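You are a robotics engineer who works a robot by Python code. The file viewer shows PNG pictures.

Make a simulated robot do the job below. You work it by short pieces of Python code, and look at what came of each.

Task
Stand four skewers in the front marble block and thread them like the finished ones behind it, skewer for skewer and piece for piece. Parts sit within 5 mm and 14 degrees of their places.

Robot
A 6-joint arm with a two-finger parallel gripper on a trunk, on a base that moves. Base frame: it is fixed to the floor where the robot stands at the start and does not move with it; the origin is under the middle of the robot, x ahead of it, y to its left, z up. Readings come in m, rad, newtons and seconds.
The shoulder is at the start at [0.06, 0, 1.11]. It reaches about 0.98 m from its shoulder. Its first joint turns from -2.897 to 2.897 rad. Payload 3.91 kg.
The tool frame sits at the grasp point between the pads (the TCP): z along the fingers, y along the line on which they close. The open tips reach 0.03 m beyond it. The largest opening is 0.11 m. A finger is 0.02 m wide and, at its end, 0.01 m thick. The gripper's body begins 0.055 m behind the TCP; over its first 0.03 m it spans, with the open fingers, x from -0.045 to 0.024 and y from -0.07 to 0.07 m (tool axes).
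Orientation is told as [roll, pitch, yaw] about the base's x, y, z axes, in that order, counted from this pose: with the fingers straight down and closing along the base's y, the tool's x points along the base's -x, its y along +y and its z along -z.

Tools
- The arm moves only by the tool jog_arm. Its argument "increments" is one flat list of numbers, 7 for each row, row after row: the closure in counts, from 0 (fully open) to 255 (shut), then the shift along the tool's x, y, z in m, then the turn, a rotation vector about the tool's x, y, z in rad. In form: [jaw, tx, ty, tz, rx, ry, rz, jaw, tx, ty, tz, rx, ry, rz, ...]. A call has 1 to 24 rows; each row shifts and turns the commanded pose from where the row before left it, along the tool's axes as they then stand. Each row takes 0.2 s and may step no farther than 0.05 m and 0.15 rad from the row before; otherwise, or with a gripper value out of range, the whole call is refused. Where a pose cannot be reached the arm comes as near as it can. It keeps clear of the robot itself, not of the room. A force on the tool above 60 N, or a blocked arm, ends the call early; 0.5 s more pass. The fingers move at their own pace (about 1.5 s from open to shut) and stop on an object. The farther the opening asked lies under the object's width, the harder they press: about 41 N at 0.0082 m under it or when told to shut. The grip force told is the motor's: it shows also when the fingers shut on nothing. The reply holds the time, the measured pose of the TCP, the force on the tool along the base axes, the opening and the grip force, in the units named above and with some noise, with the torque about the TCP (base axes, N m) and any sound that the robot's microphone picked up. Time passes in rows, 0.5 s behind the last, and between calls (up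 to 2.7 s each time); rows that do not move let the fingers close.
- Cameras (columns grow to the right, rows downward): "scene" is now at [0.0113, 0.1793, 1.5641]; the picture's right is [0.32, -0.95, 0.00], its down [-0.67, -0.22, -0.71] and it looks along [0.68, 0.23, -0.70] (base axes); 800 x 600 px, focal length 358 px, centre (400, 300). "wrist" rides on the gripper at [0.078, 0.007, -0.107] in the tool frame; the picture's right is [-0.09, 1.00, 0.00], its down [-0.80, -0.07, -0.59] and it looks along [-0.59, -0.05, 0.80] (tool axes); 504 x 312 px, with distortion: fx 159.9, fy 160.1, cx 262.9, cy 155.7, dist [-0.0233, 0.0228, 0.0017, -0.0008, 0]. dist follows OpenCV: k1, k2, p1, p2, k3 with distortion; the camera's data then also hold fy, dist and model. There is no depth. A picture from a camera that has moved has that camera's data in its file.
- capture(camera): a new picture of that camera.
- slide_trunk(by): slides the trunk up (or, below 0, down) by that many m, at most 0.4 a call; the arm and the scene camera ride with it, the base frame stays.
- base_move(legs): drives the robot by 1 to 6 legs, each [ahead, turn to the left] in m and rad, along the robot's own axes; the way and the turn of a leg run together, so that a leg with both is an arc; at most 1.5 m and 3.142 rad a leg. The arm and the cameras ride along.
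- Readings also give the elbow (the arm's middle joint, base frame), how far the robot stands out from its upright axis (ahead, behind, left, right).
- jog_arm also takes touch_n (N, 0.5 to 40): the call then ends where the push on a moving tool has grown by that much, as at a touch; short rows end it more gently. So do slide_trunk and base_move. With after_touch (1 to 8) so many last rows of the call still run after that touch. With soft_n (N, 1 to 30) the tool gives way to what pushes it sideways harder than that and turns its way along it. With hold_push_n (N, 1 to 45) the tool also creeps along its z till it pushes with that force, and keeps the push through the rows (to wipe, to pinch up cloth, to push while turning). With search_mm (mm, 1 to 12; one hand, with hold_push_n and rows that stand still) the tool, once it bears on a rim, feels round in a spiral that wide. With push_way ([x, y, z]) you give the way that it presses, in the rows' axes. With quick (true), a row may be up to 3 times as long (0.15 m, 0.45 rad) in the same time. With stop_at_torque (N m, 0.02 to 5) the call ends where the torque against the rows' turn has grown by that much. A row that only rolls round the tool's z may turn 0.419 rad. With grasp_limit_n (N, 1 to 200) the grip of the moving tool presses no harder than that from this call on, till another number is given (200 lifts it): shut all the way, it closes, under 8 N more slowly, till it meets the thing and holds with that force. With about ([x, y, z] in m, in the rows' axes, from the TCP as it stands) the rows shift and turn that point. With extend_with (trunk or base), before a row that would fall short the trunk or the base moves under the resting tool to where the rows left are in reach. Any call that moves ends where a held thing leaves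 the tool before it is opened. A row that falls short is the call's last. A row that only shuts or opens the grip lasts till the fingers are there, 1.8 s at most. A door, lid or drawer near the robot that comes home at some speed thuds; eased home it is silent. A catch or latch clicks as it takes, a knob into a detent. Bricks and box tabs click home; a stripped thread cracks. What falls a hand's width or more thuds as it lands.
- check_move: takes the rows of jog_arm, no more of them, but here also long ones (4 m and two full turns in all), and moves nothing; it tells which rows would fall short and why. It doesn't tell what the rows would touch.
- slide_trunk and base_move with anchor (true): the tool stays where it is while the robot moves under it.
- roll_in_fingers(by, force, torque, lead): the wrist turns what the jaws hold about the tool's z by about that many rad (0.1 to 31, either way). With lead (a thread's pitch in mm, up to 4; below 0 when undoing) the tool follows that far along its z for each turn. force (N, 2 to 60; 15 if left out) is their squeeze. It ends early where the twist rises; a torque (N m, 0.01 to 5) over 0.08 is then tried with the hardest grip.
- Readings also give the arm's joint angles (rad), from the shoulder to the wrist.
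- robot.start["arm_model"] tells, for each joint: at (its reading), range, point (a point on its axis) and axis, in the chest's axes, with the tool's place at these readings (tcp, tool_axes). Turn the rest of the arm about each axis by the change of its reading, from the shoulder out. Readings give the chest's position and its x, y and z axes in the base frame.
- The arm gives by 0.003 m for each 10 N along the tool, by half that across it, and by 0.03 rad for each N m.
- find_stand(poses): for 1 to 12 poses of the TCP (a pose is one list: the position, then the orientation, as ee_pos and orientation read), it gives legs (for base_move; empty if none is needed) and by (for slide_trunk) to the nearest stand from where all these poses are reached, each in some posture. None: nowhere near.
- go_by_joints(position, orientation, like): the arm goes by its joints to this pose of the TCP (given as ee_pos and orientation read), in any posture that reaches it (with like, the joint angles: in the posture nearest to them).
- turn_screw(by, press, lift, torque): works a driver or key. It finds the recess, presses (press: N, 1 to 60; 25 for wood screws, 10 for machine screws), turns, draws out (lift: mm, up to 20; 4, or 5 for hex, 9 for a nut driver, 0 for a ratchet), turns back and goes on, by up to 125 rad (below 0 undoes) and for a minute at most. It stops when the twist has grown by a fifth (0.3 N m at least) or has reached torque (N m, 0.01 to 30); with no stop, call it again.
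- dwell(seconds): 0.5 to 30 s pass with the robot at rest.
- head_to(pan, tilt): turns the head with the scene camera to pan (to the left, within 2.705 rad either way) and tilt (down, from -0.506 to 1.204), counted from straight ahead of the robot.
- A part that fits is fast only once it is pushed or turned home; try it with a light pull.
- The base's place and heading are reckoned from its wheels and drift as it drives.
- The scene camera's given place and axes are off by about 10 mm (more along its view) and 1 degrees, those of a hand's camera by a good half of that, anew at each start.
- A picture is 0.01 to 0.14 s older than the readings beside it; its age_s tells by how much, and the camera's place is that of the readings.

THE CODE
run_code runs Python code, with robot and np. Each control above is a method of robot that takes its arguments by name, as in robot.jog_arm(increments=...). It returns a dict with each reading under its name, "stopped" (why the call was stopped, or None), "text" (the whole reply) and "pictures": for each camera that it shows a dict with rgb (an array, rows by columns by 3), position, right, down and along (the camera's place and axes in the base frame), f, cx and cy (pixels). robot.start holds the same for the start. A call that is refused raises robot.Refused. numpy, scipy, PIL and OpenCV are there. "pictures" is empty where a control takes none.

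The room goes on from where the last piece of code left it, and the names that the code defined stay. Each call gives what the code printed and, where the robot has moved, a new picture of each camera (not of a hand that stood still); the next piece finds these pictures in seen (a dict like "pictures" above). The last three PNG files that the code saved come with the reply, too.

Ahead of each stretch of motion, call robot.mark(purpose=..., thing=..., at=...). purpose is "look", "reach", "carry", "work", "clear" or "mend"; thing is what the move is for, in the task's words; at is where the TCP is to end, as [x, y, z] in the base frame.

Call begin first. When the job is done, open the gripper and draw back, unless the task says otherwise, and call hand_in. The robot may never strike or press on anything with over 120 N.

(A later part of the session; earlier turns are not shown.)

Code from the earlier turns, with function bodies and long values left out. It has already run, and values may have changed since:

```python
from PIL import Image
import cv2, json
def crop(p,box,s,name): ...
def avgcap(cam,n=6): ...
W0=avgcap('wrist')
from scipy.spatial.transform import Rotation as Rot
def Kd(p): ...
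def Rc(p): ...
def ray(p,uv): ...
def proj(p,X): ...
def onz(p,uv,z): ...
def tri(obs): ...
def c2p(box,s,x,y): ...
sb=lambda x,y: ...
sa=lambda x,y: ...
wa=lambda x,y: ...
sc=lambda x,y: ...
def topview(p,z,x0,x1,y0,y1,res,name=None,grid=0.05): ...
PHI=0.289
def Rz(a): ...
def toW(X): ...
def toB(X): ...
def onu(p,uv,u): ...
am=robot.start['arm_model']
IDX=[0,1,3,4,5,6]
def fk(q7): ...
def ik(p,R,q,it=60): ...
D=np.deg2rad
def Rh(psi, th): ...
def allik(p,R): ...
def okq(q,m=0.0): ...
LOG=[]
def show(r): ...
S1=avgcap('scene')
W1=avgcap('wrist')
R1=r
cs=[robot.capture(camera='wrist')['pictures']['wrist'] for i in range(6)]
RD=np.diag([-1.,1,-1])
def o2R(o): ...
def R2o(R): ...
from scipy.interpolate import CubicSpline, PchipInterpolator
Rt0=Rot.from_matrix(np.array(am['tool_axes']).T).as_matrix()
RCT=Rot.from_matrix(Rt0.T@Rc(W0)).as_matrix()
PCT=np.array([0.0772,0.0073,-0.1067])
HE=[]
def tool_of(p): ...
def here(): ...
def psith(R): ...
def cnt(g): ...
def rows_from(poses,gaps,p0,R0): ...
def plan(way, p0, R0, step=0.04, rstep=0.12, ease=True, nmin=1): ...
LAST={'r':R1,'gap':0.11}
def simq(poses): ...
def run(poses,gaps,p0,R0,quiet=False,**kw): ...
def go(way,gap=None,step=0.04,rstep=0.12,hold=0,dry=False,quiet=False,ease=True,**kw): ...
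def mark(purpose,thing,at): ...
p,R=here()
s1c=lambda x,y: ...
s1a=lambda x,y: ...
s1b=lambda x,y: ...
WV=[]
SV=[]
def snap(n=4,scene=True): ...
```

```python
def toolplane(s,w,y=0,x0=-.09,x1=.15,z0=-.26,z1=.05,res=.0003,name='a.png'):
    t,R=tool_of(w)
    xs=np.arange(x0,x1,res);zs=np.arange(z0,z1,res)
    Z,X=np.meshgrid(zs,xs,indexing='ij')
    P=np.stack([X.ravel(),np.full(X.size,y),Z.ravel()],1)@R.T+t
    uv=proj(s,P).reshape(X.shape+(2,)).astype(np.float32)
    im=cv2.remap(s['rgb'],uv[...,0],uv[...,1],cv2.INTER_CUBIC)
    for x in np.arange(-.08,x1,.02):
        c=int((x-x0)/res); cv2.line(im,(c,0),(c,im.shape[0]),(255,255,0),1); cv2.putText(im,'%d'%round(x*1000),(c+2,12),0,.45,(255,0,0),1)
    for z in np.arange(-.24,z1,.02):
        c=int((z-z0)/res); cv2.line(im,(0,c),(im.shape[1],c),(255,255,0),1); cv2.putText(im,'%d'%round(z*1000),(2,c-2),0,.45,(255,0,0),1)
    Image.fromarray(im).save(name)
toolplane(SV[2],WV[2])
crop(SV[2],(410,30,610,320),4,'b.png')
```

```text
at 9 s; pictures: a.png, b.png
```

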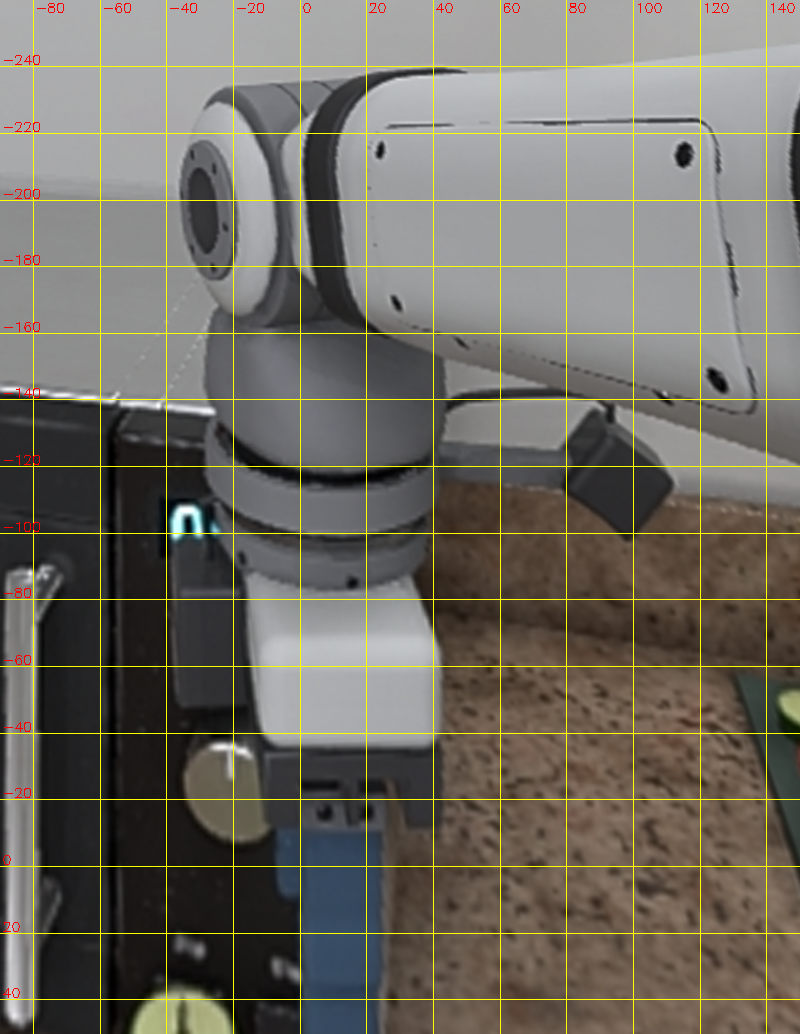

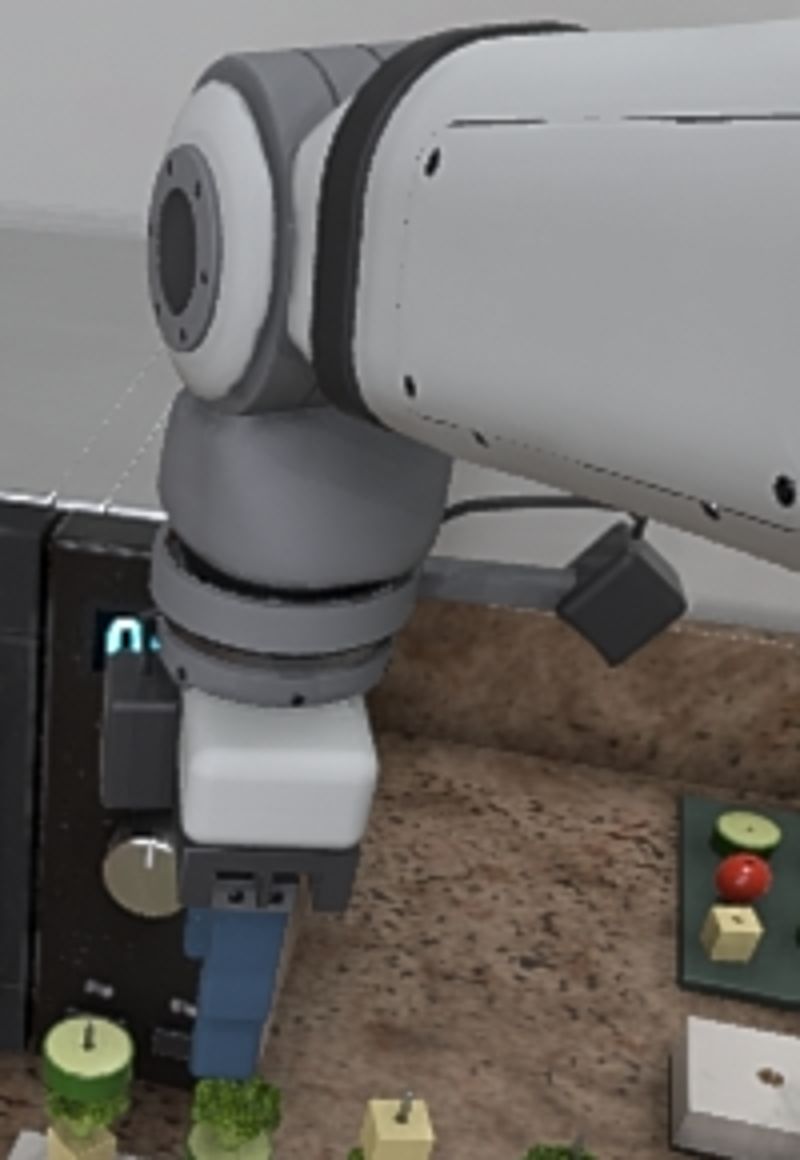

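```python
go([([.495,.30,1.115],312,-2),([.485,.385,1.06],335,-6)],gap=0.034,rstep=.14); snap()
go([([.49,.455,1.0],353,-10)],gap=0.022,rstep=.14); snap()
crop(WV[3],(0,0,504,312),3,'a.png'); crop(WV[4],(0,0,504,312),3,'b.png'); crop(SV[4],(150,100,450,380),4,'c.png')
```

```text
{'stopped': None, 'clock': 11.1, 'ee_pos': [0.3585, 0.5091, 1.0616], 'orientation': [-0.005, -0.109, 2.993], 'wrist_force': [-0.1, -0.7, -0.5], 'moment': [0.05, -0.02, -0.01], 'finger_gap': 0.0344, 'grasp_force': 0.0}
  q [ -52.    16.2    0.    91.9    6.5   73.1 -104.5] chest [0.1387, 0.0101, 0.9705] base [0.1366, 0.0109, 0.298]
   ["joints allow a turn about the tool's z of: [4.712, -1.047]"]
  at [0.4885 0.3879 1.0615] [-24.9295  -6.1399  -0.2612] err mm [3.5 2.9 1.5] n 8
{'stopped': None, 'clock': 12.4, 'ee_pos': [0.3386, 0.5737, 1.0016], 'orientation': [0.0, -0.18, -2.979], 'wrist_force': [-0.4, 0.1, 0.8], 'moment': [0.02, -0.02, -0.02], 'finger_gap': 0.0219, 'grasp_force': 0.1}
  q [ -55.    28.4    0.    83.4    9.5   73.2 -120.5] chest [0.1386, 0.0099, 0.9705] base [0.1366, 0.0109, 0.298]
   ["joints allow a turn about the tool's z of: [5.061, -0.873]"]
  at [0.4899 0.4546 0.9987] [ -7.3037 -10.1455   0.0036] err mm [-0.1 -0.4 -1.3] n 4
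at 12 s; pictures: scene, wrist, a.png, b.png, c.png
```

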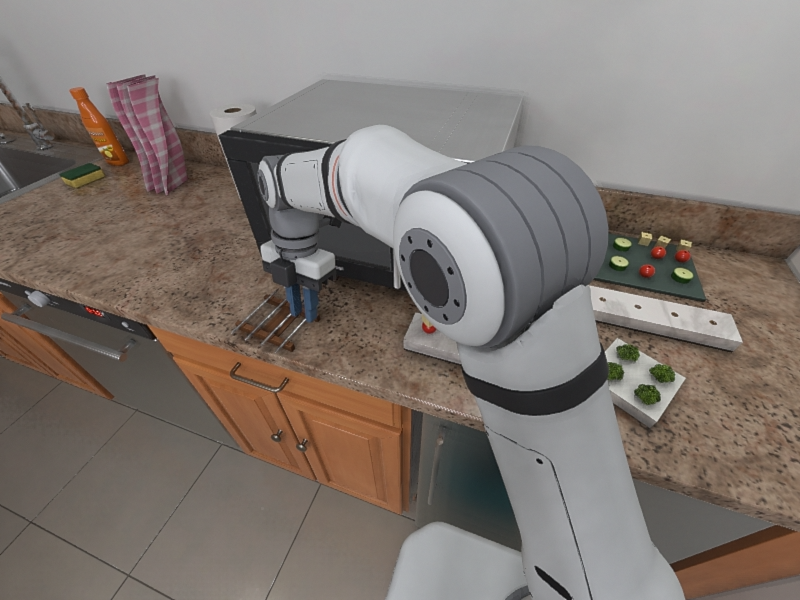

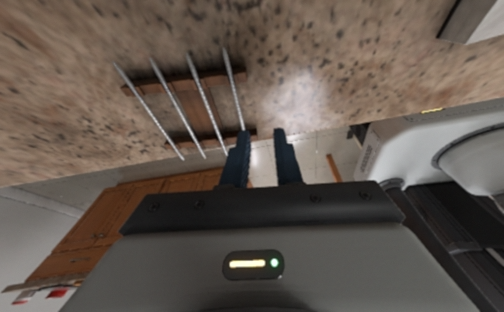

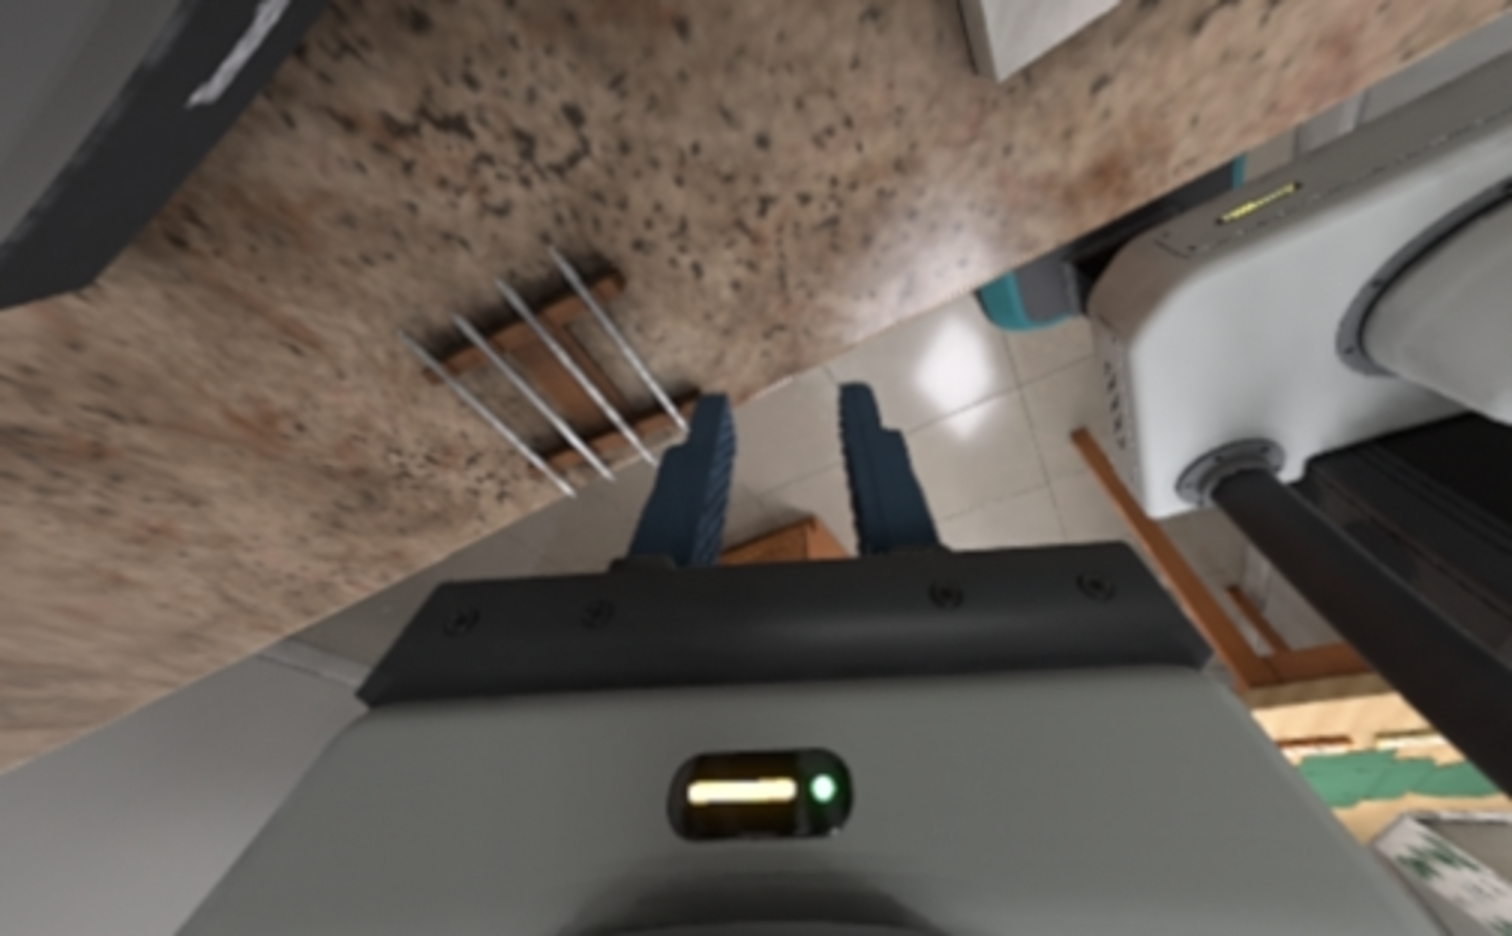

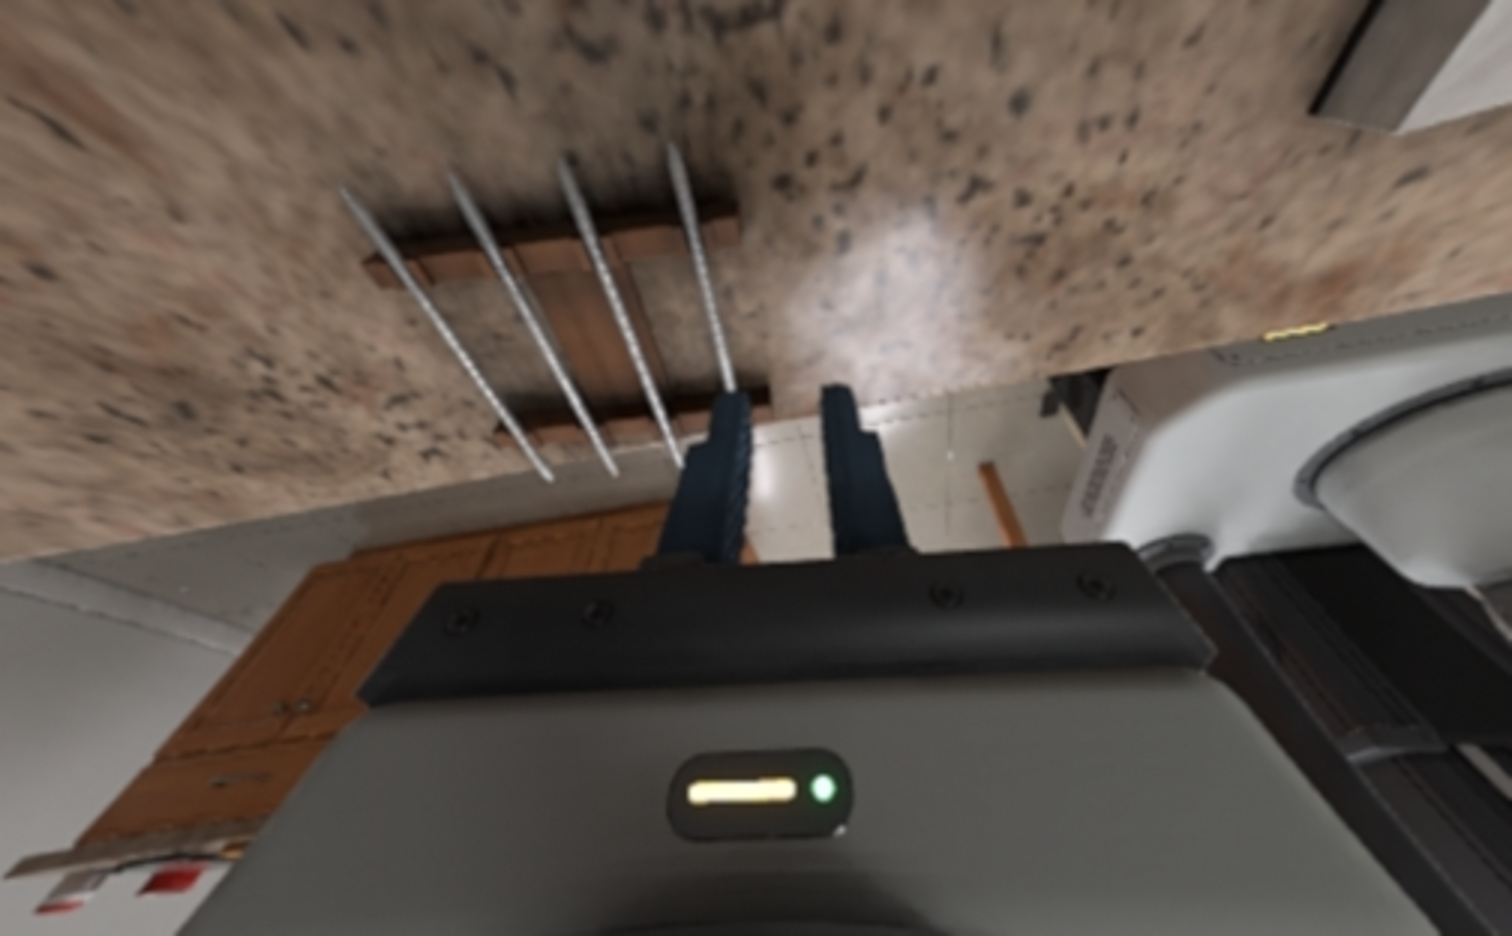

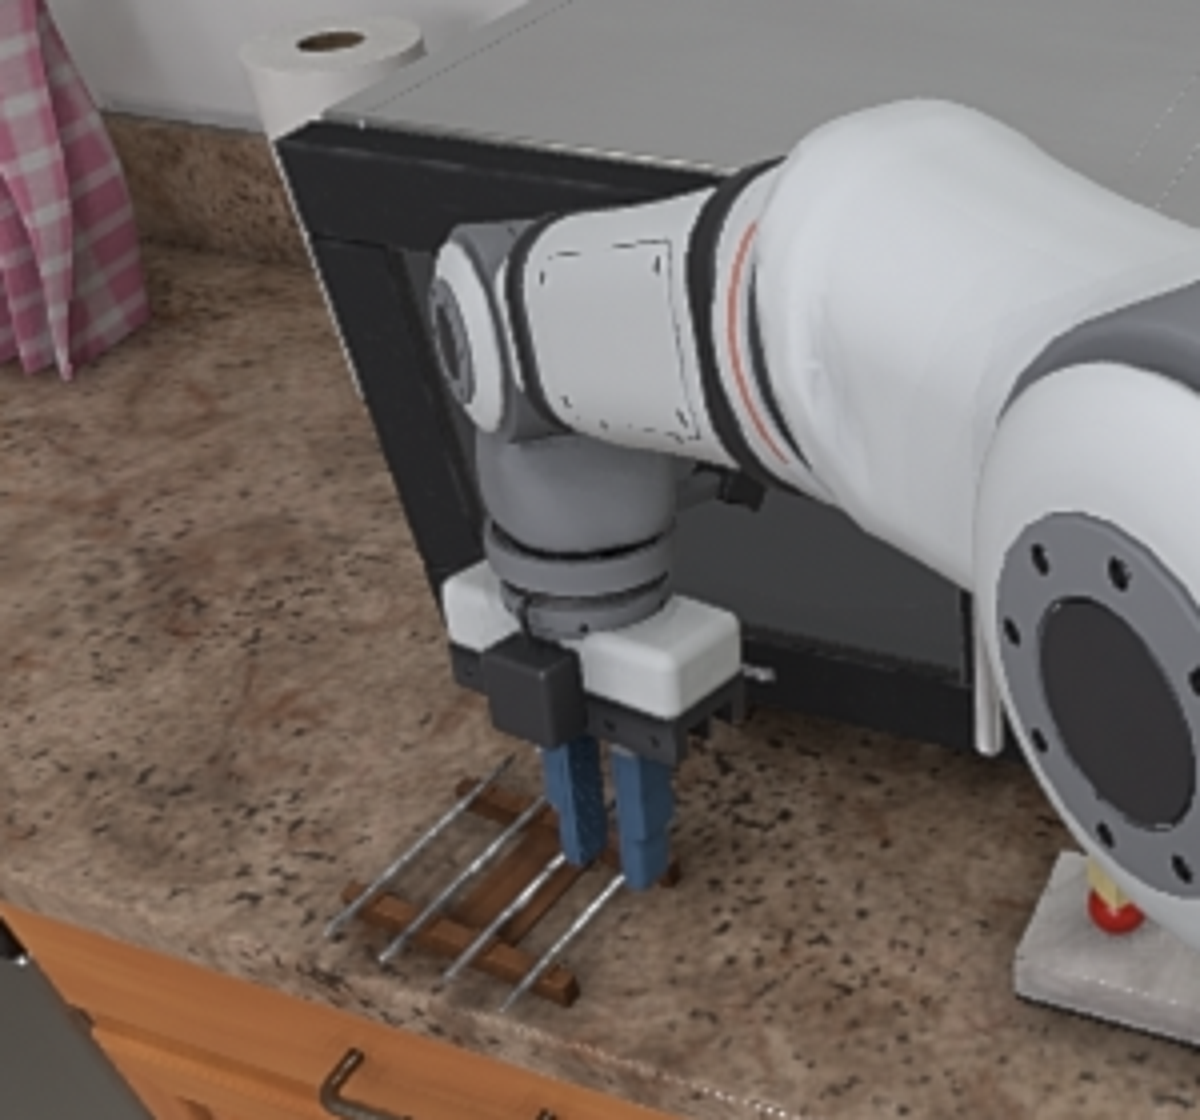

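```python
from scipy.optimize import least_squares
from scipy import ndimage as ndi
CAL=np.zeros(13); CAL[12]=0.92   # wrist dp(tool), dr(cam); scene dp(cam), dr(cam); counter z
def fix(p,cal=None):
    cal=CAL if cal is None else cal
    q=dict(p); R=Rc(p); R=Rot.from_matrix(R).as_matrix()
    if 'dist' in p:
        pos=p['position']+R@RCT.T@cal[0:3]; R=R@Rot.from_rotvec(cal[3:6]).as_matrix()
    else:
        pos=p['position']+R@cal[6:9]; R=R@Rot.from_rotvec(cal[9:12]).as_matrix()
    R=Rz(-PHI)@R; q['position']=toW(pos); q['right'],q['down'],q['along']=R.T
    return q     # camera in the counter frame
def rays(p,uv):
    K,d=Kd(p); n=cv2.undistortPoints(np.asarray(uv,float).reshape(-1,1,2),K,d)[:,0]
    return np.c_[n,np.ones(len(n))]@Rc(p).T
def onzs(p,uv,z):
    v=rays(p,uv); return p['position']+v*((z-p['position'][2])/v[:,2])[:,None]
GU=np.arange(1.04,0.42,-.001); GV=np.arange(0.80,-0.46,-.001)
OBJ=[(.50,.66,-.02,.29),(.48,.66,-.19,-.02),(.68,.80,-.30,-.01),(.81,1.04,-.30,-.01),(.42,.585,.43,.59),(.64,1.1,.12,.70)]
def topv(p,z):
    U,V=np.meshgrid(GU,GV,indexing='ij'); P=np.stack([U.ravel(),V.ravel(),np.full(U.size,z)],1)
    c=(P-p['position'])@Rc(p)
    uv=proj(p,P).reshape(U.shape+(2,)).astype(np.float32)
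    g=cv2.cvtColor(p['rgb'],cv2.COLOR_RGB2GRAY).astype(np.float32)
    H,Wd=g.shape
    m=(c[:,2].reshape(U.shape)>.02)&(uv[...,0]>2)&(uv[...,0]<Wd-3)&(uv[...,1]>2)&(uv[...,1]<H-3)&((np.hypot(c[:,0],c[:,1])/np.abs(c[:,2])).reshape(U.shape)<2)
    if 'dist' in p:
        gp=p.get('gap',.11)
        m&=~((uv[...,1]>178)&(np.abs(uv[...,0]-262)<150+(uv[...,1]-200)*.9))
        m&=~((uv[...,1]>120)&(np.abs(uv[...,0]-262)<gp*560+22+(uv[...,1]-120)*.7))
        m&=(c[:,2].reshape(U.shape)<.5)
    for a,b,c_,d in OBJ: m&=~((U>a)&(U<b)&(V>c_)&(V<d))
    im=cv2.remap(np.log(g+10),uv[...,0],uv[...,1],cv2.INTER_CUBIC)
    im=ndi.gaussian_filter(im,1.0)-ndi.gaussian_filter(im,6)
    return im.astype(np.float32),m
def matches(views,pairs,sr,hw=16,thr=.7):
    F=[fix(v) for v in views]; T=[topv(f,CAL[12]) for f in F]; out=[]
    for i,j in pairs:
        (a,ma),(b,mb)=T[i],T[j]; A=[];B=[]
        mm=ndi.minimum_filter(ma&mb,2*hw+1)
        for r_ in range(hw+sr,len(GU)-hw-sr,14):
            for c_ in range(hw+sr,len(GV)-hw-sr,14):
                if not mm[r_,c_]: continue
                res=cv2.matchTemplate(b[r_-hw-sr:r_+hw+sr+1,c_-hw-sr:c_+hw+sr+1],a[r_-hw:r_+hw+1,c_-hw:c_+hw+1],cv2.TM_CCOEFF_NORMED)
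                y,x=np.unravel_index(res.argmax(),res.shape)
                if res[y,x]<thr or min(x,y)==0 or max(x,y)==2*sr: continue
                dy=.5*(res[y-1,x]-res[y+1,x])/(res[y-1,x]-2*res[y,x]+res[y+1,x]); dx=.5*(res[y,x-1]-res[y,x+1])/(res[y,x-1]-2*res[y,x]+res[y,x+1])
                A.append([GU[r_],GV[c_],CAL[12]]);B.append([GU[r_]-.001*(y+dy-sr),GV[c_]-.001*(x+dx-sr),CAL[12]])
        if len(A)>4: out.append((i,j,proj(F[i],A),proj(F[j],B)))
    return out
def resid(cal,views,M):
    F=[fix(v,cal) for v in views]
    return [(onzs(F[i],a,cal[12])-onzs(F[j],b,cal[12]))[:,:2]*1000 for i,j,a,b in M]
PRI=np.array([.006]*3+[.01]*3+[.012]*3+[.02]*3)
def solve(views,M,extra=None):
    f=lambda c:np.r_[np.concatenate(resid(c,views,M)).ravel(),c[:12]/PRI*.5,extra(c) if extra else []]
    s=least_squares(f,CAL,loss='soft_l1',f_scale=.5,x_scale=.01); return s
views=WV+[S1]; n=len(views); pairs=[(i,j) for i in range(n) for j in range(i+1,n)]
for sr in (22,6,3):
    M=matches(views,pairs,sr); s=solve(views,M); CAL=s.x; print(CAL)
for (i,j,a,b),e in zip(M,resid(CAL,views,M)): print(i,j,len(a),np.median(e,0),np.median(np.abs(e),0))
print('sd',np.sqrt(np.diag(np.linalg.inv(s.jac.T@s.jac)))*.5)
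print('HE',np.mean([R.T@(e-p) for p,R,e,Re in HE],0),np.mean([Rot.from_matrix(R.T@Re).as_rotvec() for p,R,e,Re in HE],0))
```

```text
[-0.0003  0.0001 -0.0041  0.0083  0.0063  0.0019 -0.0002 -0.0025 -0.0092 -0.0046 -0.0177 -0.0058  0.9106]
[ 0.0005  0.     -0.0041  0.0077  0.0053  0.003   0.0007 -0.0015 -0.0096 -0.0032 -0.0176 -0.0045  0.9104]
[ 0.0004  0.0007  0.0012  0.0068  0.0058  0.0015  0.0013  0.0019 -0.0061 -0.0036 -0.019  -0.0058  0.9059]
0 5 84 [-0.0204  0.5   ] [0.0859 0.5   ]
1 2 28 [ 1.2885 -0.1536] [1.2885 0.1578]
1 3 41 [ 0.067  -0.6522] [0.2712 0.6522]
1 4 32 [-0.0282  0.1765] [0.1665 0.2163]
1 5 165 [ 0.0496 -0.3829] [0.2966 0.4318]
2 5 27 [-1.169  -0.4636] [1.169  0.4636]
3 4 126 [-0.0738  1.6712] [0.1745 1.6712]
3 5 238 [-0.0261  0.6529] [0.1297 0.7168]
4 5 126 [ 0.1964 -0.99  ] [0.2586 0.99  ]
sd [0.0002 0.0002 0.0015 0.0005 0.0004 0.0005 0.0002 0.0011 0.001  0.0004 0.0005 0.0004 0.0013]
HE [-0.0002  0.0014 -0.0005] [ 0.0005 -0.0021  0.0016]
at 12 s; pictures: none, as the robot has not moved
```

```python
for p,R,e,Re in HE: print(R.T@(e-p)*1000,Rot.from_matrix(R.T@Re).as_rotvec())
cs=[robot.capture(camera='wrist')['pictures']['wrist'] for i in range(5)]+[seen['wrist'],WV[4]]
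g=lambda c:cv2.cvtColor(c['rgb'],cv2.COLOR_RGB2GRAY).astype(np.float32)[:110]
for c in cs: print(c['position'],c['right'],c['along'],c['age_s'],c['rgb'].mean(),cv2.phaseCorrelate(g(cs[0]),g(c))[0])
for w,r in zip(WV[1:],LOG[2:]):
    t,Rq,_,_=fk(np.array(r['joint angles'])); C=np.array(r['chest axes']).T
    p,R=tool_of(w)
    print('cam',p,'ee',np.array(r['ee_pos']),'fk',C@t+r['chest position'],w['age_s'])
```

```text
[0.4364 1.8108 1.3477] [-0.0005 -0.0014  0.0025]
[ 0.0092  0.512  -0.4797] [ 0.0018 -0.0023  0.0018]
[ 1.0529  1.7618 -0.2186] [ 0.0007 -0.0018  0.003 ]
[-2.2097  1.3969 -2.5845] [-0.0001 -0.0029 -0.0011]
[0.4348 0.5834 1.0901] [ 0.0742 -0.9972  0.0156] [-0.725  -0.0647 -0.6857] 0.021 81.5328016890517 (0.0, 0.0)
[0.4348 0.5834 1.0901] [ 0.0742 -0.9972  0.0156] [-0.725  -0.0647 -0.6857] 0.021 81.33137040428707 (-0.005522679403895836, 0.006967255650558002)
[0.4348 0.5834 1.0901] [ 0.0742 -0.9972  0.0156] [-0.725  -0.0647 -0.6857] 0.021 92.82680224867725 (-0.005147065157302677, 0.01701735037354979)
[0.4348 0.5834 1.0901] [ 0.0742 -0.9972  0.0156] [-0.725  -0.0647 -0.6857] 0.021 86.5958316374983 (-0.0057890105170486095, 0.019655088458371495)
[0.4348 0.5834 1.0901] [ 0.0742 -0.9972  0.0156] [-0.725  -0.0647 -0.6857] 0.021 82.1959855345272 (-0.0028052569497276636, 0.014845888889098546)
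[0.4348 0.5834 1.0901] [ 0.0742 -0.9972  0.0156] [-0.725  -0.0647 -0.6857] 0.021 88.67553588386922 (-0.005229376232136929, 0.023115321604478822)
[0.4348 0.5834 1.0901] [ 0.0742 -0.9972  0.0156] [-0.725  -0.0647 -0.6857] 0.021 86.51459690001357 (-0.0005379286436664188, 0.008884288269868534)
cam [0.5344 0.1366 1.1497] ee [0.5326 0.137  1.1484] fk [0.5334 0.1379 1.1492] 0.029
cam [0.4373 0.3299 1.134 ] ee [0.4369 0.3296 1.1345] fk [0.4379 0.3298 1.1343] 0.039
cam [0.3577 0.511  1.0615] ee [0.3585 0.5091 1.0616] fk [0.3571 0.5093 1.0612] 0.048
cam [0.3401 0.5754 0.9987] ee [0.3386 0.5737 1.0016] fk [0.3395 0.5738 1.0002] 0.021
at 12 s; pictures: none, as the robot has not moved
```

```python
DD=[]
for i in range(6):
    r=robot.dwell(seconds=0.5); c=robot.capture(camera='wrist')['pictures']['wrist']
    t,Rq,_,_=fk(np.array(r['joint angles'])); C=np.array(r['chest axes']).T
    p,R=tool_of(c); DD.append((r,c))
    print('cam',p,R2o(R),'ee',np.array(r['ee_pos']),r['orientation'],'fk',C@t+r['chest position'],np.round(cv2.phaseCorrelate(g(cs[0]),g(c))[0],3),r['joint angles'],r['wrist_force'])
print(r['text'],list(r['pictures']))
```

```text
cam [0.3408 0.5755 0.9992] [ 0.0006 -0.1753 -2.981 ] ee [0.3388 0.5736 0.9994] [0.001, -0.18, -2.98] fk [0.3406 0.5736 0.999 ] [-0.515  0.57 ] [-0.958, 0.496, 0.0, 1.459, 0.166, 1.274, -2.103] [0.1, -0.2, -0.1]
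cam [0.3408 0.5754 0.9993] [ 0.0005 -0.1751 -2.9812] ee [0.3389 0.5735 0.9995] [-0.001, -0.178, -2.981] fk [0.3406 0.5736 0.999 ] [-0.575  0.516] [-0.958, 0.496, 0.0, 1.459, 0.166, 1.274, -2.103] [-0.3, -0.1, -0.1]
cam [0.3408 0.5754 0.9993] [ 0.0004 -0.1751 -2.9811] ee [0.3389 0.5736 0.9995] [-0.001, -0.178, -2.981] fk [0.3406 0.5736 0.999 ] [-0.535  0.521] [-0.958, 0.496, 0.0, 1.459, 0.166, 1.274, -2.103] [0.8, 0.6, 0.1]
cam [0.3408 0.5754 0.9993] [ 0.0005 -0.1751 -2.9811] ee [0.3388 0.5736 0.9995] [-0.001, -0.178, -2.981] fk [0.3406 0.5736 0.999 ] [-0.56   0.532] [-0.958, 0.496, 0.0, 1.459, 0.166, 1.274, -2.103] [0.3, 0.1, -0.4]
cam [0.3407 0.5754 0.9993] [ 0.0005 -0.1751 -2.9811] ee [0.3388 0.5736 0.9995] [-0.001, -0.178, -2.981] fk [0.3405 0.5737 0.999 ] [-0.564  0.546] [-0.958, 0.496, 0.0, 1.459, 0.166, 1.274, -2.103] [-0.3, -0.9, -0.1]
cam [0.3407 0.5754 0.9993] [ 0.0005 -0.1751 -2.9811] ee [0.3388 0.5736 0.9995] [-0.001, -0.178, -2.981] fk [0.3405 0.5737 0.999 ] [-0.534  0.53 ] [-0.958, 0.496, 0.0, 1.459, 0.166, 1.274, -2.103] [-0.3, 0.9, -0.6]
clock: 15.4
ee_pos: [0.3388, 0.5736, 0.9995]
orientation: [-0.001, -0.178, -2.981]
wrist_force: [-0.3, 0.9, -0.6]
mean force: [-0.37, -0.14, -0.11]
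moment: [-0.02, 0.01, -0.03]
finger_gap: 0.0219
grasp_force: 0.1
joint angles: [-0.958, 0.496, 0.0, 1.459, 0.166, 1.274, -2.103]
elbow: [0.2667, 0.2397, 1.3071]
trunk travel left (down, up): [-0.395, 0.215]
robot x, y, heading: [0.1366, 0.0109, 0.298]
stands out: [0.481, 0.26, 0.538, 0.263]
chest position: [0.1386, 0.0101, 0.9705]
chest axes: [[0.9564, 0.2921, -0.0001], [-0.2921, 0.9564, -0.0001], [0.0001, 0.0001, 1.0]]
head pan, tilt: [0.323, 0.777] []
at 15 s; pictures: scene, wrist
```

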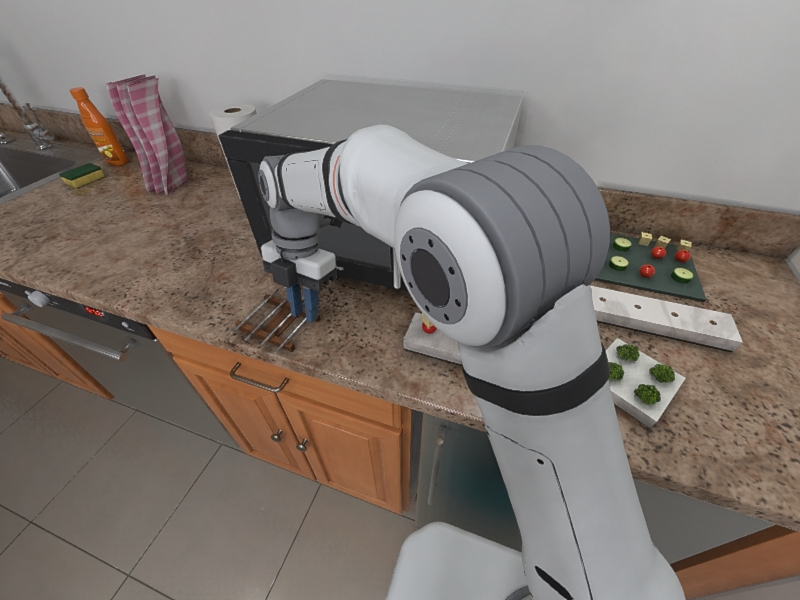

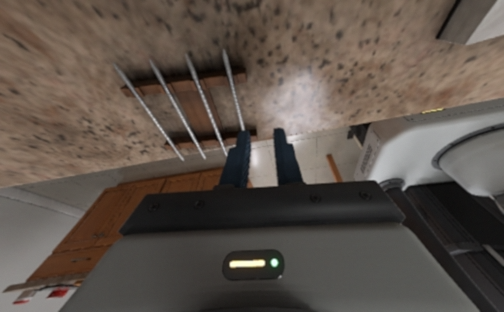

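```python
LAST['r']=r
snap(6)
gs=lambda c,b:cv2.cvtColor(c['rgb'],cv2.COLOR_RGB2GRAY).astype(np.float32)[b[1]:b[3],b[0]:b[2]]
def shift(a,b):
    wm=np.eye(2,3,dtype=np.float32); cc,wm=cv2.findTransformECC(a,b,wm,cv2.MOTION_TRANSLATION); return wm[:,2]
for s_ in SV:
    print(s_['position'],s_['along'],s_['right'],[shift(gs(S1,b),gs(s_,b)) for b in((20,150,220,320),(700,350,790,480),(100,340,300,480))])
WR=[R1]+LOG[2:6]+[r]
def from_ee(w,r):
    q=dict(w); R=o2R(r['orientation']); q['position']=np.array(r['ee_pos'])+R@PCT; q['right'],q['down'],q['along']=(R@RCT).T; return q
for name,vs in (('cam',[WV[i] for i in(0,1,2,3,5)]),('ee',[from_ee(WV[i],WR[i]) for i in(0,1,2,3,5)])):
    views=vs+[S1]; n=len(views); pairs=[(i,j) for i in range(n) for j in range(i+1,n)]
    for sr in (8,4):
        M=matches(views,pairs,sr); s=solve(views,M); CAL=s.x
    print(name,CAL,s.cost)
    for (i,j,a,b),e in zip(M,resid(CAL,views,M)): print('  ',i,j,len(a),np.median(e,0),np.median(np.abs(e-np.median(e,0)),0))
```

```text
[0.0967 0.1843 1.4245] [ 0.5805  0.4135 -0.7015] [ 0.5802 -0.8145  0.    ] [array([ 0., -0.], dtype=float32), array([0., 0.], dtype=float32), array([-0., -0.], dtype=float32)]
[0.0966 0.1842 1.4247] [ 0.5805  0.4135 -0.7014] [ 0.5801 -0.8145 -0.0001] [array([0.0542, 0.1001], dtype=float32), array([-0.1483,  0.0673], dtype=float32), array([0.0419, 0.0693], dtype=float32)]
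[0.0965 0.1841 1.4247] [ 0.5806  0.4135 -0.7014] [ 0.5801 -0.8145  0.    ] [array([0.0685, 0.1108], dtype=float32), array([-0.1425,  0.0739], dtype=float32), array([0.0374, 0.0389], dtype=float32)]
[0.0968 0.1844 1.4246] [ 0.5804  0.4134 -0.7015] [ 0.5801 -0.8145  0.    ] [array([-0.0018,  0.112 ], dtype=float32), array([-14.8442,  13.3707], dtype=float32), array([0.0083, 0.1148], dtype=float32)]
[0.0966 0.1842 1.4247] [ 0.5805  0.4135 -0.7014] [ 0.5801 -0.8145 -0.0001] [array([0.0493, 0.0804], dtype=float32), array([-0.0321,  0.1265], dtype=float32), array([0.0539, 0.1006], dtype=float32)]
[0.0966 0.1844 1.4246] [ 0.5805  0.4134 -0.7015] [ 0.5801 -0.8145  0.0001] [array([0.0312, 0.0923], dtype=float32), array([-0.0538,  0.1204], dtype=float32), array([0.0463, 0.0962], dtype=float32)]
code16:24: RuntimeWarning: overflow encountered in cast
  uv=proj(p,P).reshape(U.shape+(2,)).astype(np.float32)
cam [ 0.0007  0.0014  0.004   0.0054  0.0054  0.0006  0.0018  0.004  -0.0043 -0.0033 -0.0196 -0.0063  0.9037] 278.8125599777814
   0 5 84 [0.032  0.4679] [0.1046 0.15  ]
   1 2 27 [ 1.2745 -0.2196] [0.1164 0.1674]
   1 3 40 [-0.0488 -0.8936] [0.2542 0.3513]
   1 4 33 [0.0268 0.3642] [0.2525 0.1864]
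   1 5 156 [-0.004  -0.4239] [0.2594 0.2949]
   2 5 27 [-1.2362 -0.388 ] [0.1134 0.0477]
   3 4 129 [-0.1635  1.2623] [0.2116 0.1959]
   3 5 231 [-0.0523  0.6299] [0.115  0.4594]
   4 5 143 [ 0.2077 -0.6354] [0.3759 0.46  ]
ee [ 0.0012 -0.0033 -0.0589  0.0004  0.0003  0.0043  0.0022 -0.0454 -0.0494 -0.0047 -0.0168  0.0001  0.964 ] 115.94796972468586
   0 5 91 [-0.0125 -0.1224] [0.1108 0.1771]
   1 3 38 [0.187  0.2503] [0.1847 0.3291]
   1 4 34 [-0.1869 -0.0434] [0.1822 0.2528]
   1 5 163 [0.0464 0.1068] [0.1321 0.3009]
   3 4 144 [ 0.1704 -0.2248] [0.3801 0.2168]
   3 5 231 [ 0.065  -0.1479] [0.1577 0.1786]
   4 5 143 [-0.1928  0.1922] [0.1548 0.161 ]
at 15 s; pictures: none, as the robot has not moved
```

```python
CAL=np.array([0.0004,0.0005,-0.002,0.006,0.005,0.002,0.001,0.,-0.008,-0.0035,-0.018,-0.005,0.91])
def camtool(cal=None):
    cal=CAL if cal is None else cal
    q={k:W0[k] for k in('f','fy','cx','cy','dist')}; q['position']=PCT+cal[:3]
    q['right'],q['down'],q['along']=(RCT@Rot.from_rotvec(cal[3:6]).as_matrix()).T; return q
def over(p,box,s,lines=(),pts=(),name=None,gain=1.,gam=1.):
    im=np.array(Image.fromarray(p['rgb']).crop(box).resize(((box[2]-box[0])*s,(box[3]-box[1])*s),Image.BICUBIC))
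    im=np.ascontiguousarray(np.clip(255*(im/255.*gain)**gam,0,255).astype(np.uint8))
    T=lambda uv:((np.array(uv)-box[:2]+.5)*s-.5)
    for L in lines: cv2.polylines(im,[np.round(T(L)*16).astype(np.int32)],False,(255,255,0),1,cv2.LINE_AA,4)
    for q in pts: cv2.drawMarker(im,tuple(int(round(x)) for x in T(q)),(0,255,255),cv2.MARKER_CROSS,9,1)
    if name: Image.fromarray(im).save(name)
    return im
def fingerlines(gp):
    c=camtool();L=[]
    for s_ in(1,-1):
        y=s_*gp/2
        L.append(proj(c,[[.01,y,-.05],[.01,y,.03],[-.01,y,.03],[-.01,y,-.05]])); L.append(proj(c,[[.01,y,.03],[.01,y+s_*.01,.03],[.01,y+s_*.01,.01]]))
    return L
ims=[over(w,(170,115,370,195),7,fingerlines(w['gap']),gam=.6) for w in (WV[0],WV[1],WV[3],WV[5])]
Image.fromarray(np.vstack(ims[:2])).save('a.png'); Image.fromarray(np.vstack(ims[2:])).save('b.png')
```

```text
at 15 s; pictures: a.png, b.png
```

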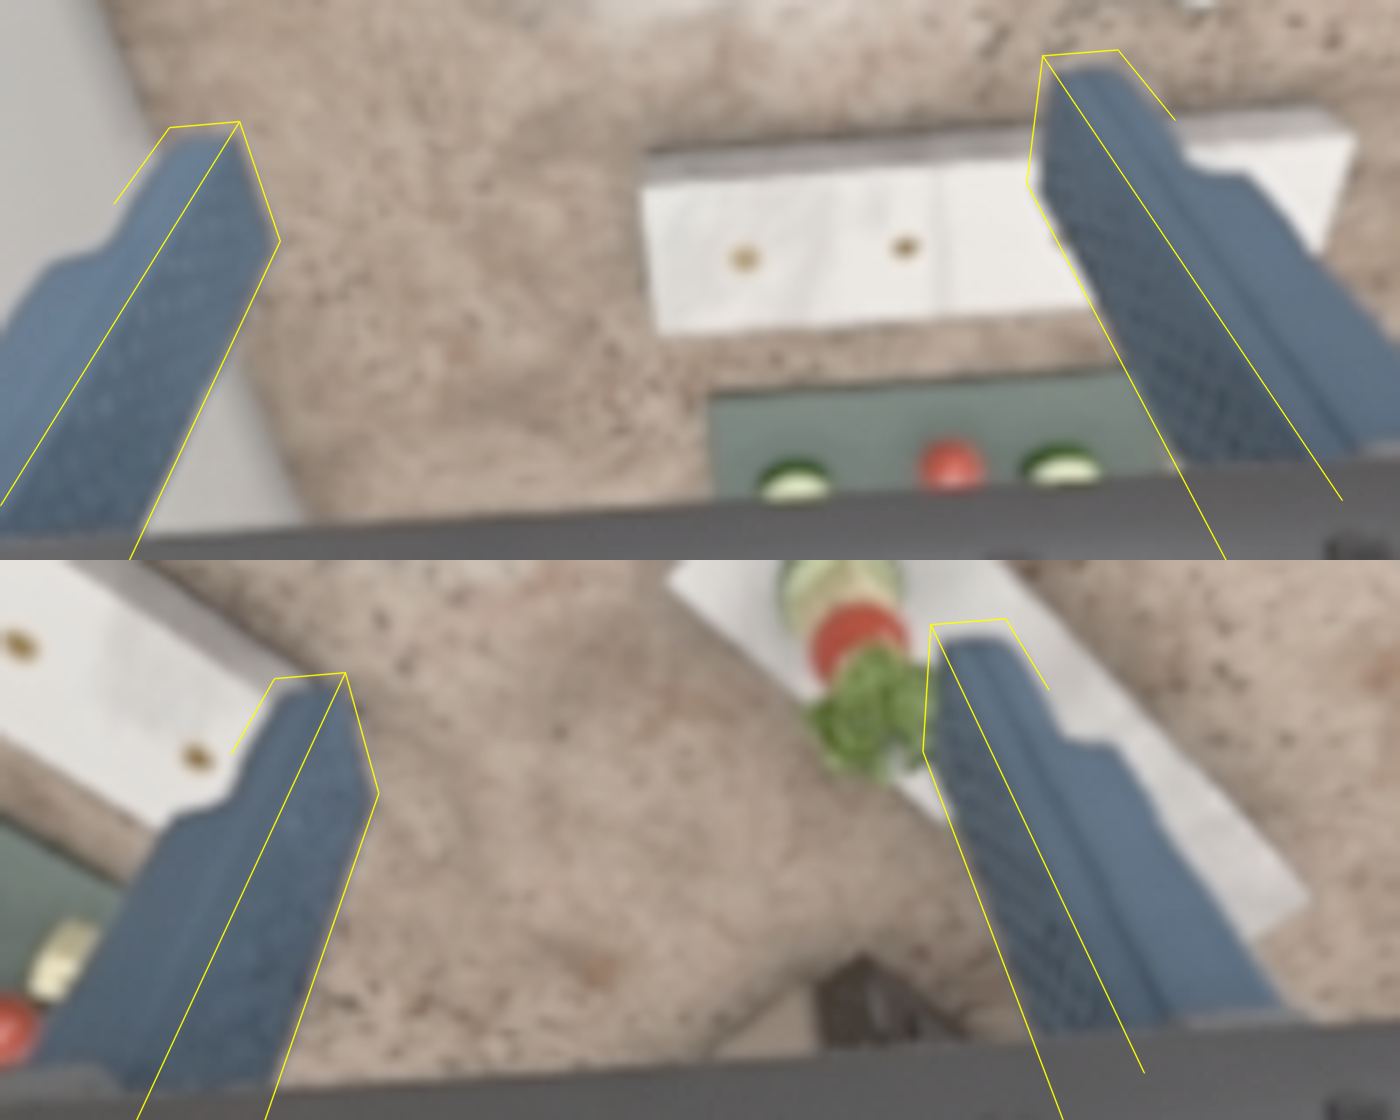

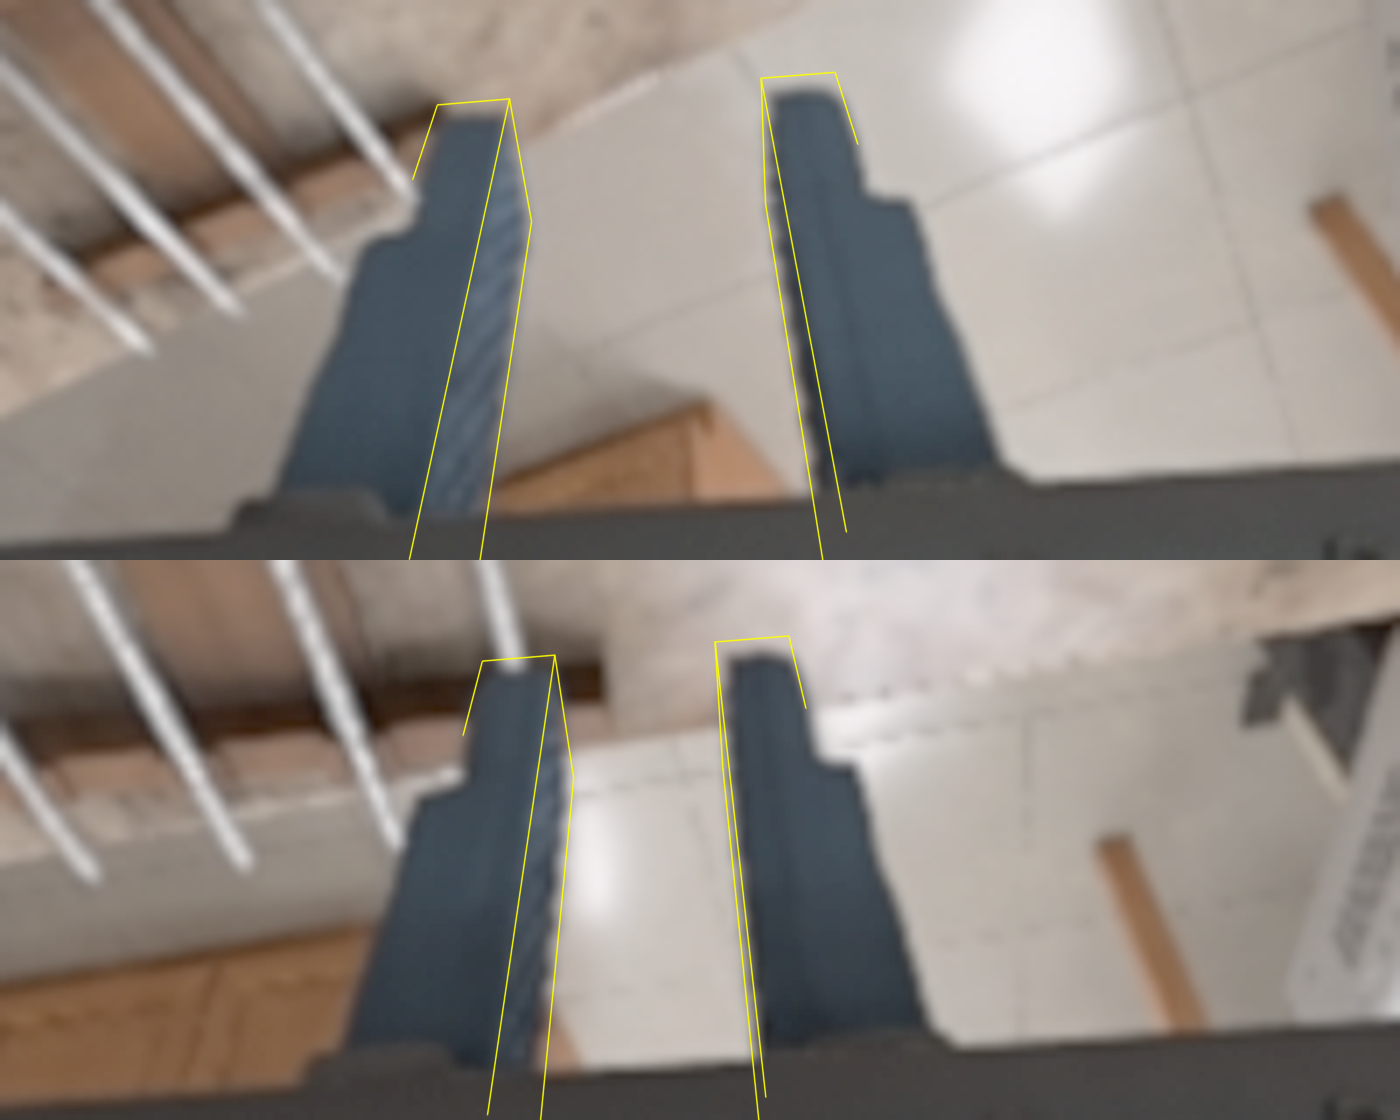

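```python
def samp(img,uv):
    uv=np.asarray(uv,float); return ndi.map_coordinates(img,[uv[...,1],uv[...,0]],order=1,mode='nearest')
def gray(p): return p['rgb'].astype(float).mean(2)
def edge_obs(w):
    c=camtool();G=gray(w);out=[];gp=w['gap']
    for s_ in(1,-1):
        y=s_*gp/2
        E=[((-.01,y,z),(0,0,1),0) for z in np.arange(-.015,.024,.004)]+[((.01,y+s_*d,.03),(0,1,0),1) for d in(.003,.005,.007)]
        if gp>.045: E+=[((x,y,.03),(1,0,0),2) for x in(-.006,-.003,0,.003)]
        for P,t,k in E:
            P=np.array(P);a=proj(c,P)[0];d=proj(c,P+.001*np.array(t))[0]-a;d/=np.linalg.norm(d);nn=np.array([-d[1],d[0]])
            if nn@(proj(c,[0,y+s_*.005,.01])[0]-a)>0: nn=-nn
            ss=np.arange(-5,3.5,.1);pr=np.mean([samp(G,a+ss[:,None]*nn+d*o) for o in(-1,0,1)],0)
            gr=np.gradient(ndi.gaussian_filter1d(pr,5));i=gr.argmax()
            if gr[i]*10<15 or i<8 or i>len(ss)-8 or a[1]>178: continue
            out.append((P,a+ss[i]*nn,nn,k,s_))
    return out
EO=[e for w in WV[:5] for e in edge_obs(w)]; print(len(EO))
def fing_res(cal,ex):
    c=camtool(cal);P=np.array([e[0] for e in EO]);k=np.array([e[3] for e in EO]);sg=np.array([e[4] for e in EO])
    P=P.copy();P[:,1]+=sg*ex[0]
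    uv=proj(c,P);return np.sum((uv-np.array([e[1] for e in EO]))*np.array([e[2] for e in EO]),1)-np.where(k==1,ex[1],0)
def pert(f,d):
    q=dict(f);q['position']=f['position']+d[:3];q['right'],q['down'],q['along']=(Rot.from_rotvec(d[3:]).as_matrix()@Rc(f)).T;return q
def joint_fit(views,M,sig,extra=None):
    nv=len(views)
    def parts(x):
        cal=x[:13];F=[pert(fix(v,cal),x[15+6*i:21+6*i]) for i,v in enumerate(views)]
        rs=[(proj(F[j],onzs(F[i],a,cal[12]))-b).ravel()/.25/np.sqrt(max(1,len(a)/30)) for i,j,a,b in M]
        return rs,fing_res(cal,x[13:15])/.4/2,F
    def f(x):
        rs,fr,F=parts(x)
        return np.r_[np.concatenate(rs),fr,x[:12]/PRI,x[13]/.0005,x[14]/1.5,np.concatenate([x[15+6*i:21+6*i]/np.repeat(sig[i],3) for i in range(nv)]),extra(x,F) if extra else []]
    s=least_squares(f,np.r_[CAL,0,0,np.zeros(6*nv)],loss='soft_l1',f_scale=2,x_scale=.01)
    return s,parts(s.x)
for name,vs in (('ee',[from_ee(WV[i],WR[i]) for i in(0,1,2,3,5)]),('cam',[WV[i] for i in(0,1,2,3,5)])):
    views=vs+[S1]; n=len(views); pairs=[(i,j) for i in range(n) for j in range(i+1,n)]
    for sr in (8,4):
        M=matches(views,pairs,sr); s,(rs,fr,F)=joint_fit(views,M,[(.0007,.001)]*5+[(1e-5,1e-5)]); CAL=s.x[:13]
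    print(name,CAL,s.x[13:15],s.cost,'fing',fr.std()*.8,[round(x.std(),2) for x in rs]); print(s.x[15:].reshape(-1,6)[:5]*1000)
    print('sd',np.sqrt(np.diag(np.linalg.inv(s.jac.T@s.jac)))[:15])
```

```text
121
ee [ 0.0016  0.0005 -0.0005  0.0016  0.0046 -0.0027  0.0027  0.0001 -0.0087 -0.0035 -0.0212 -0.0069  0.9085] [0.0007 0.5649] 187.01116504434813 fing 0.20803304597408132 [np.float64(0.42), np.float64(0.4), np.float64(1.23), np.float64(1.28), np.float64(0.23), np.float64(1.29), np.float64(0.51), np.float64(0.22), np.float64(0.24)]
[[-0.2352  0.2387  0.0636  0.2055  0.0411  0.1045]
 [ 0.0009  0.3808  0.6101  0.0662 -0.7518  0.4875]
 [ 0.2034 -0.9293 -0.0587 -0.531  -0.2269  0.1347]
 [-1.1836  0.0792 -0.5542 -0.1596 -0.042   0.8535]
 [ 1.2925  0.108  -0.0682 -0.525   0.0362 -1.4188]]
sd [0.0004 0.0003 0.0008 0.0009 0.0014 0.0014 0.0008 0.0009 0.0009 0.001  0.0015 0.0013 0.0009 0.0001 0.4007]
cam [ 0.0018  0.0008 -0.0003 -0.0005  0.0029 -0.0014  0.0017 -0.0001 -0.0097 -0.0033 -0.0206 -0.007   0.9075] [0.0007 0.6528] 188.26231093131298 fing 0.20223825594392106 [np.float64(0.44), np.float64(0.45), np.float64(0.9), np.float64(1.48), np.float64(0.48), np.float64(0.9), np.float64(0.44), np.float64(0.23), np.float64(0.25)]
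[[ 0.228  -0.0501  0.1406  0.0619 -0.5303 -0.3262]
 [-0.9332  0.8642 -0.0039  0.2255  0.5138 -0.1589]
 [ 0.6333 -0.6009  0.4518 -0.2686 -0.403   0.1991]
 [-0.029  -0.7099 -0.4246 -0.5413 -0.3976  0.027 ]
 [ 0.0221  0.5506 -0.1828  0.5365  0.393   0.3725]]
sd [0.0004 0.0002 0.0008 0.0009 0.0013 0.0013 0.0008 0.0009 0.0008 0.0009 0.0015 0.0012 0.001  0.0001 0.4009]
at 15 s; pictures: none, as the robot has not moved
```

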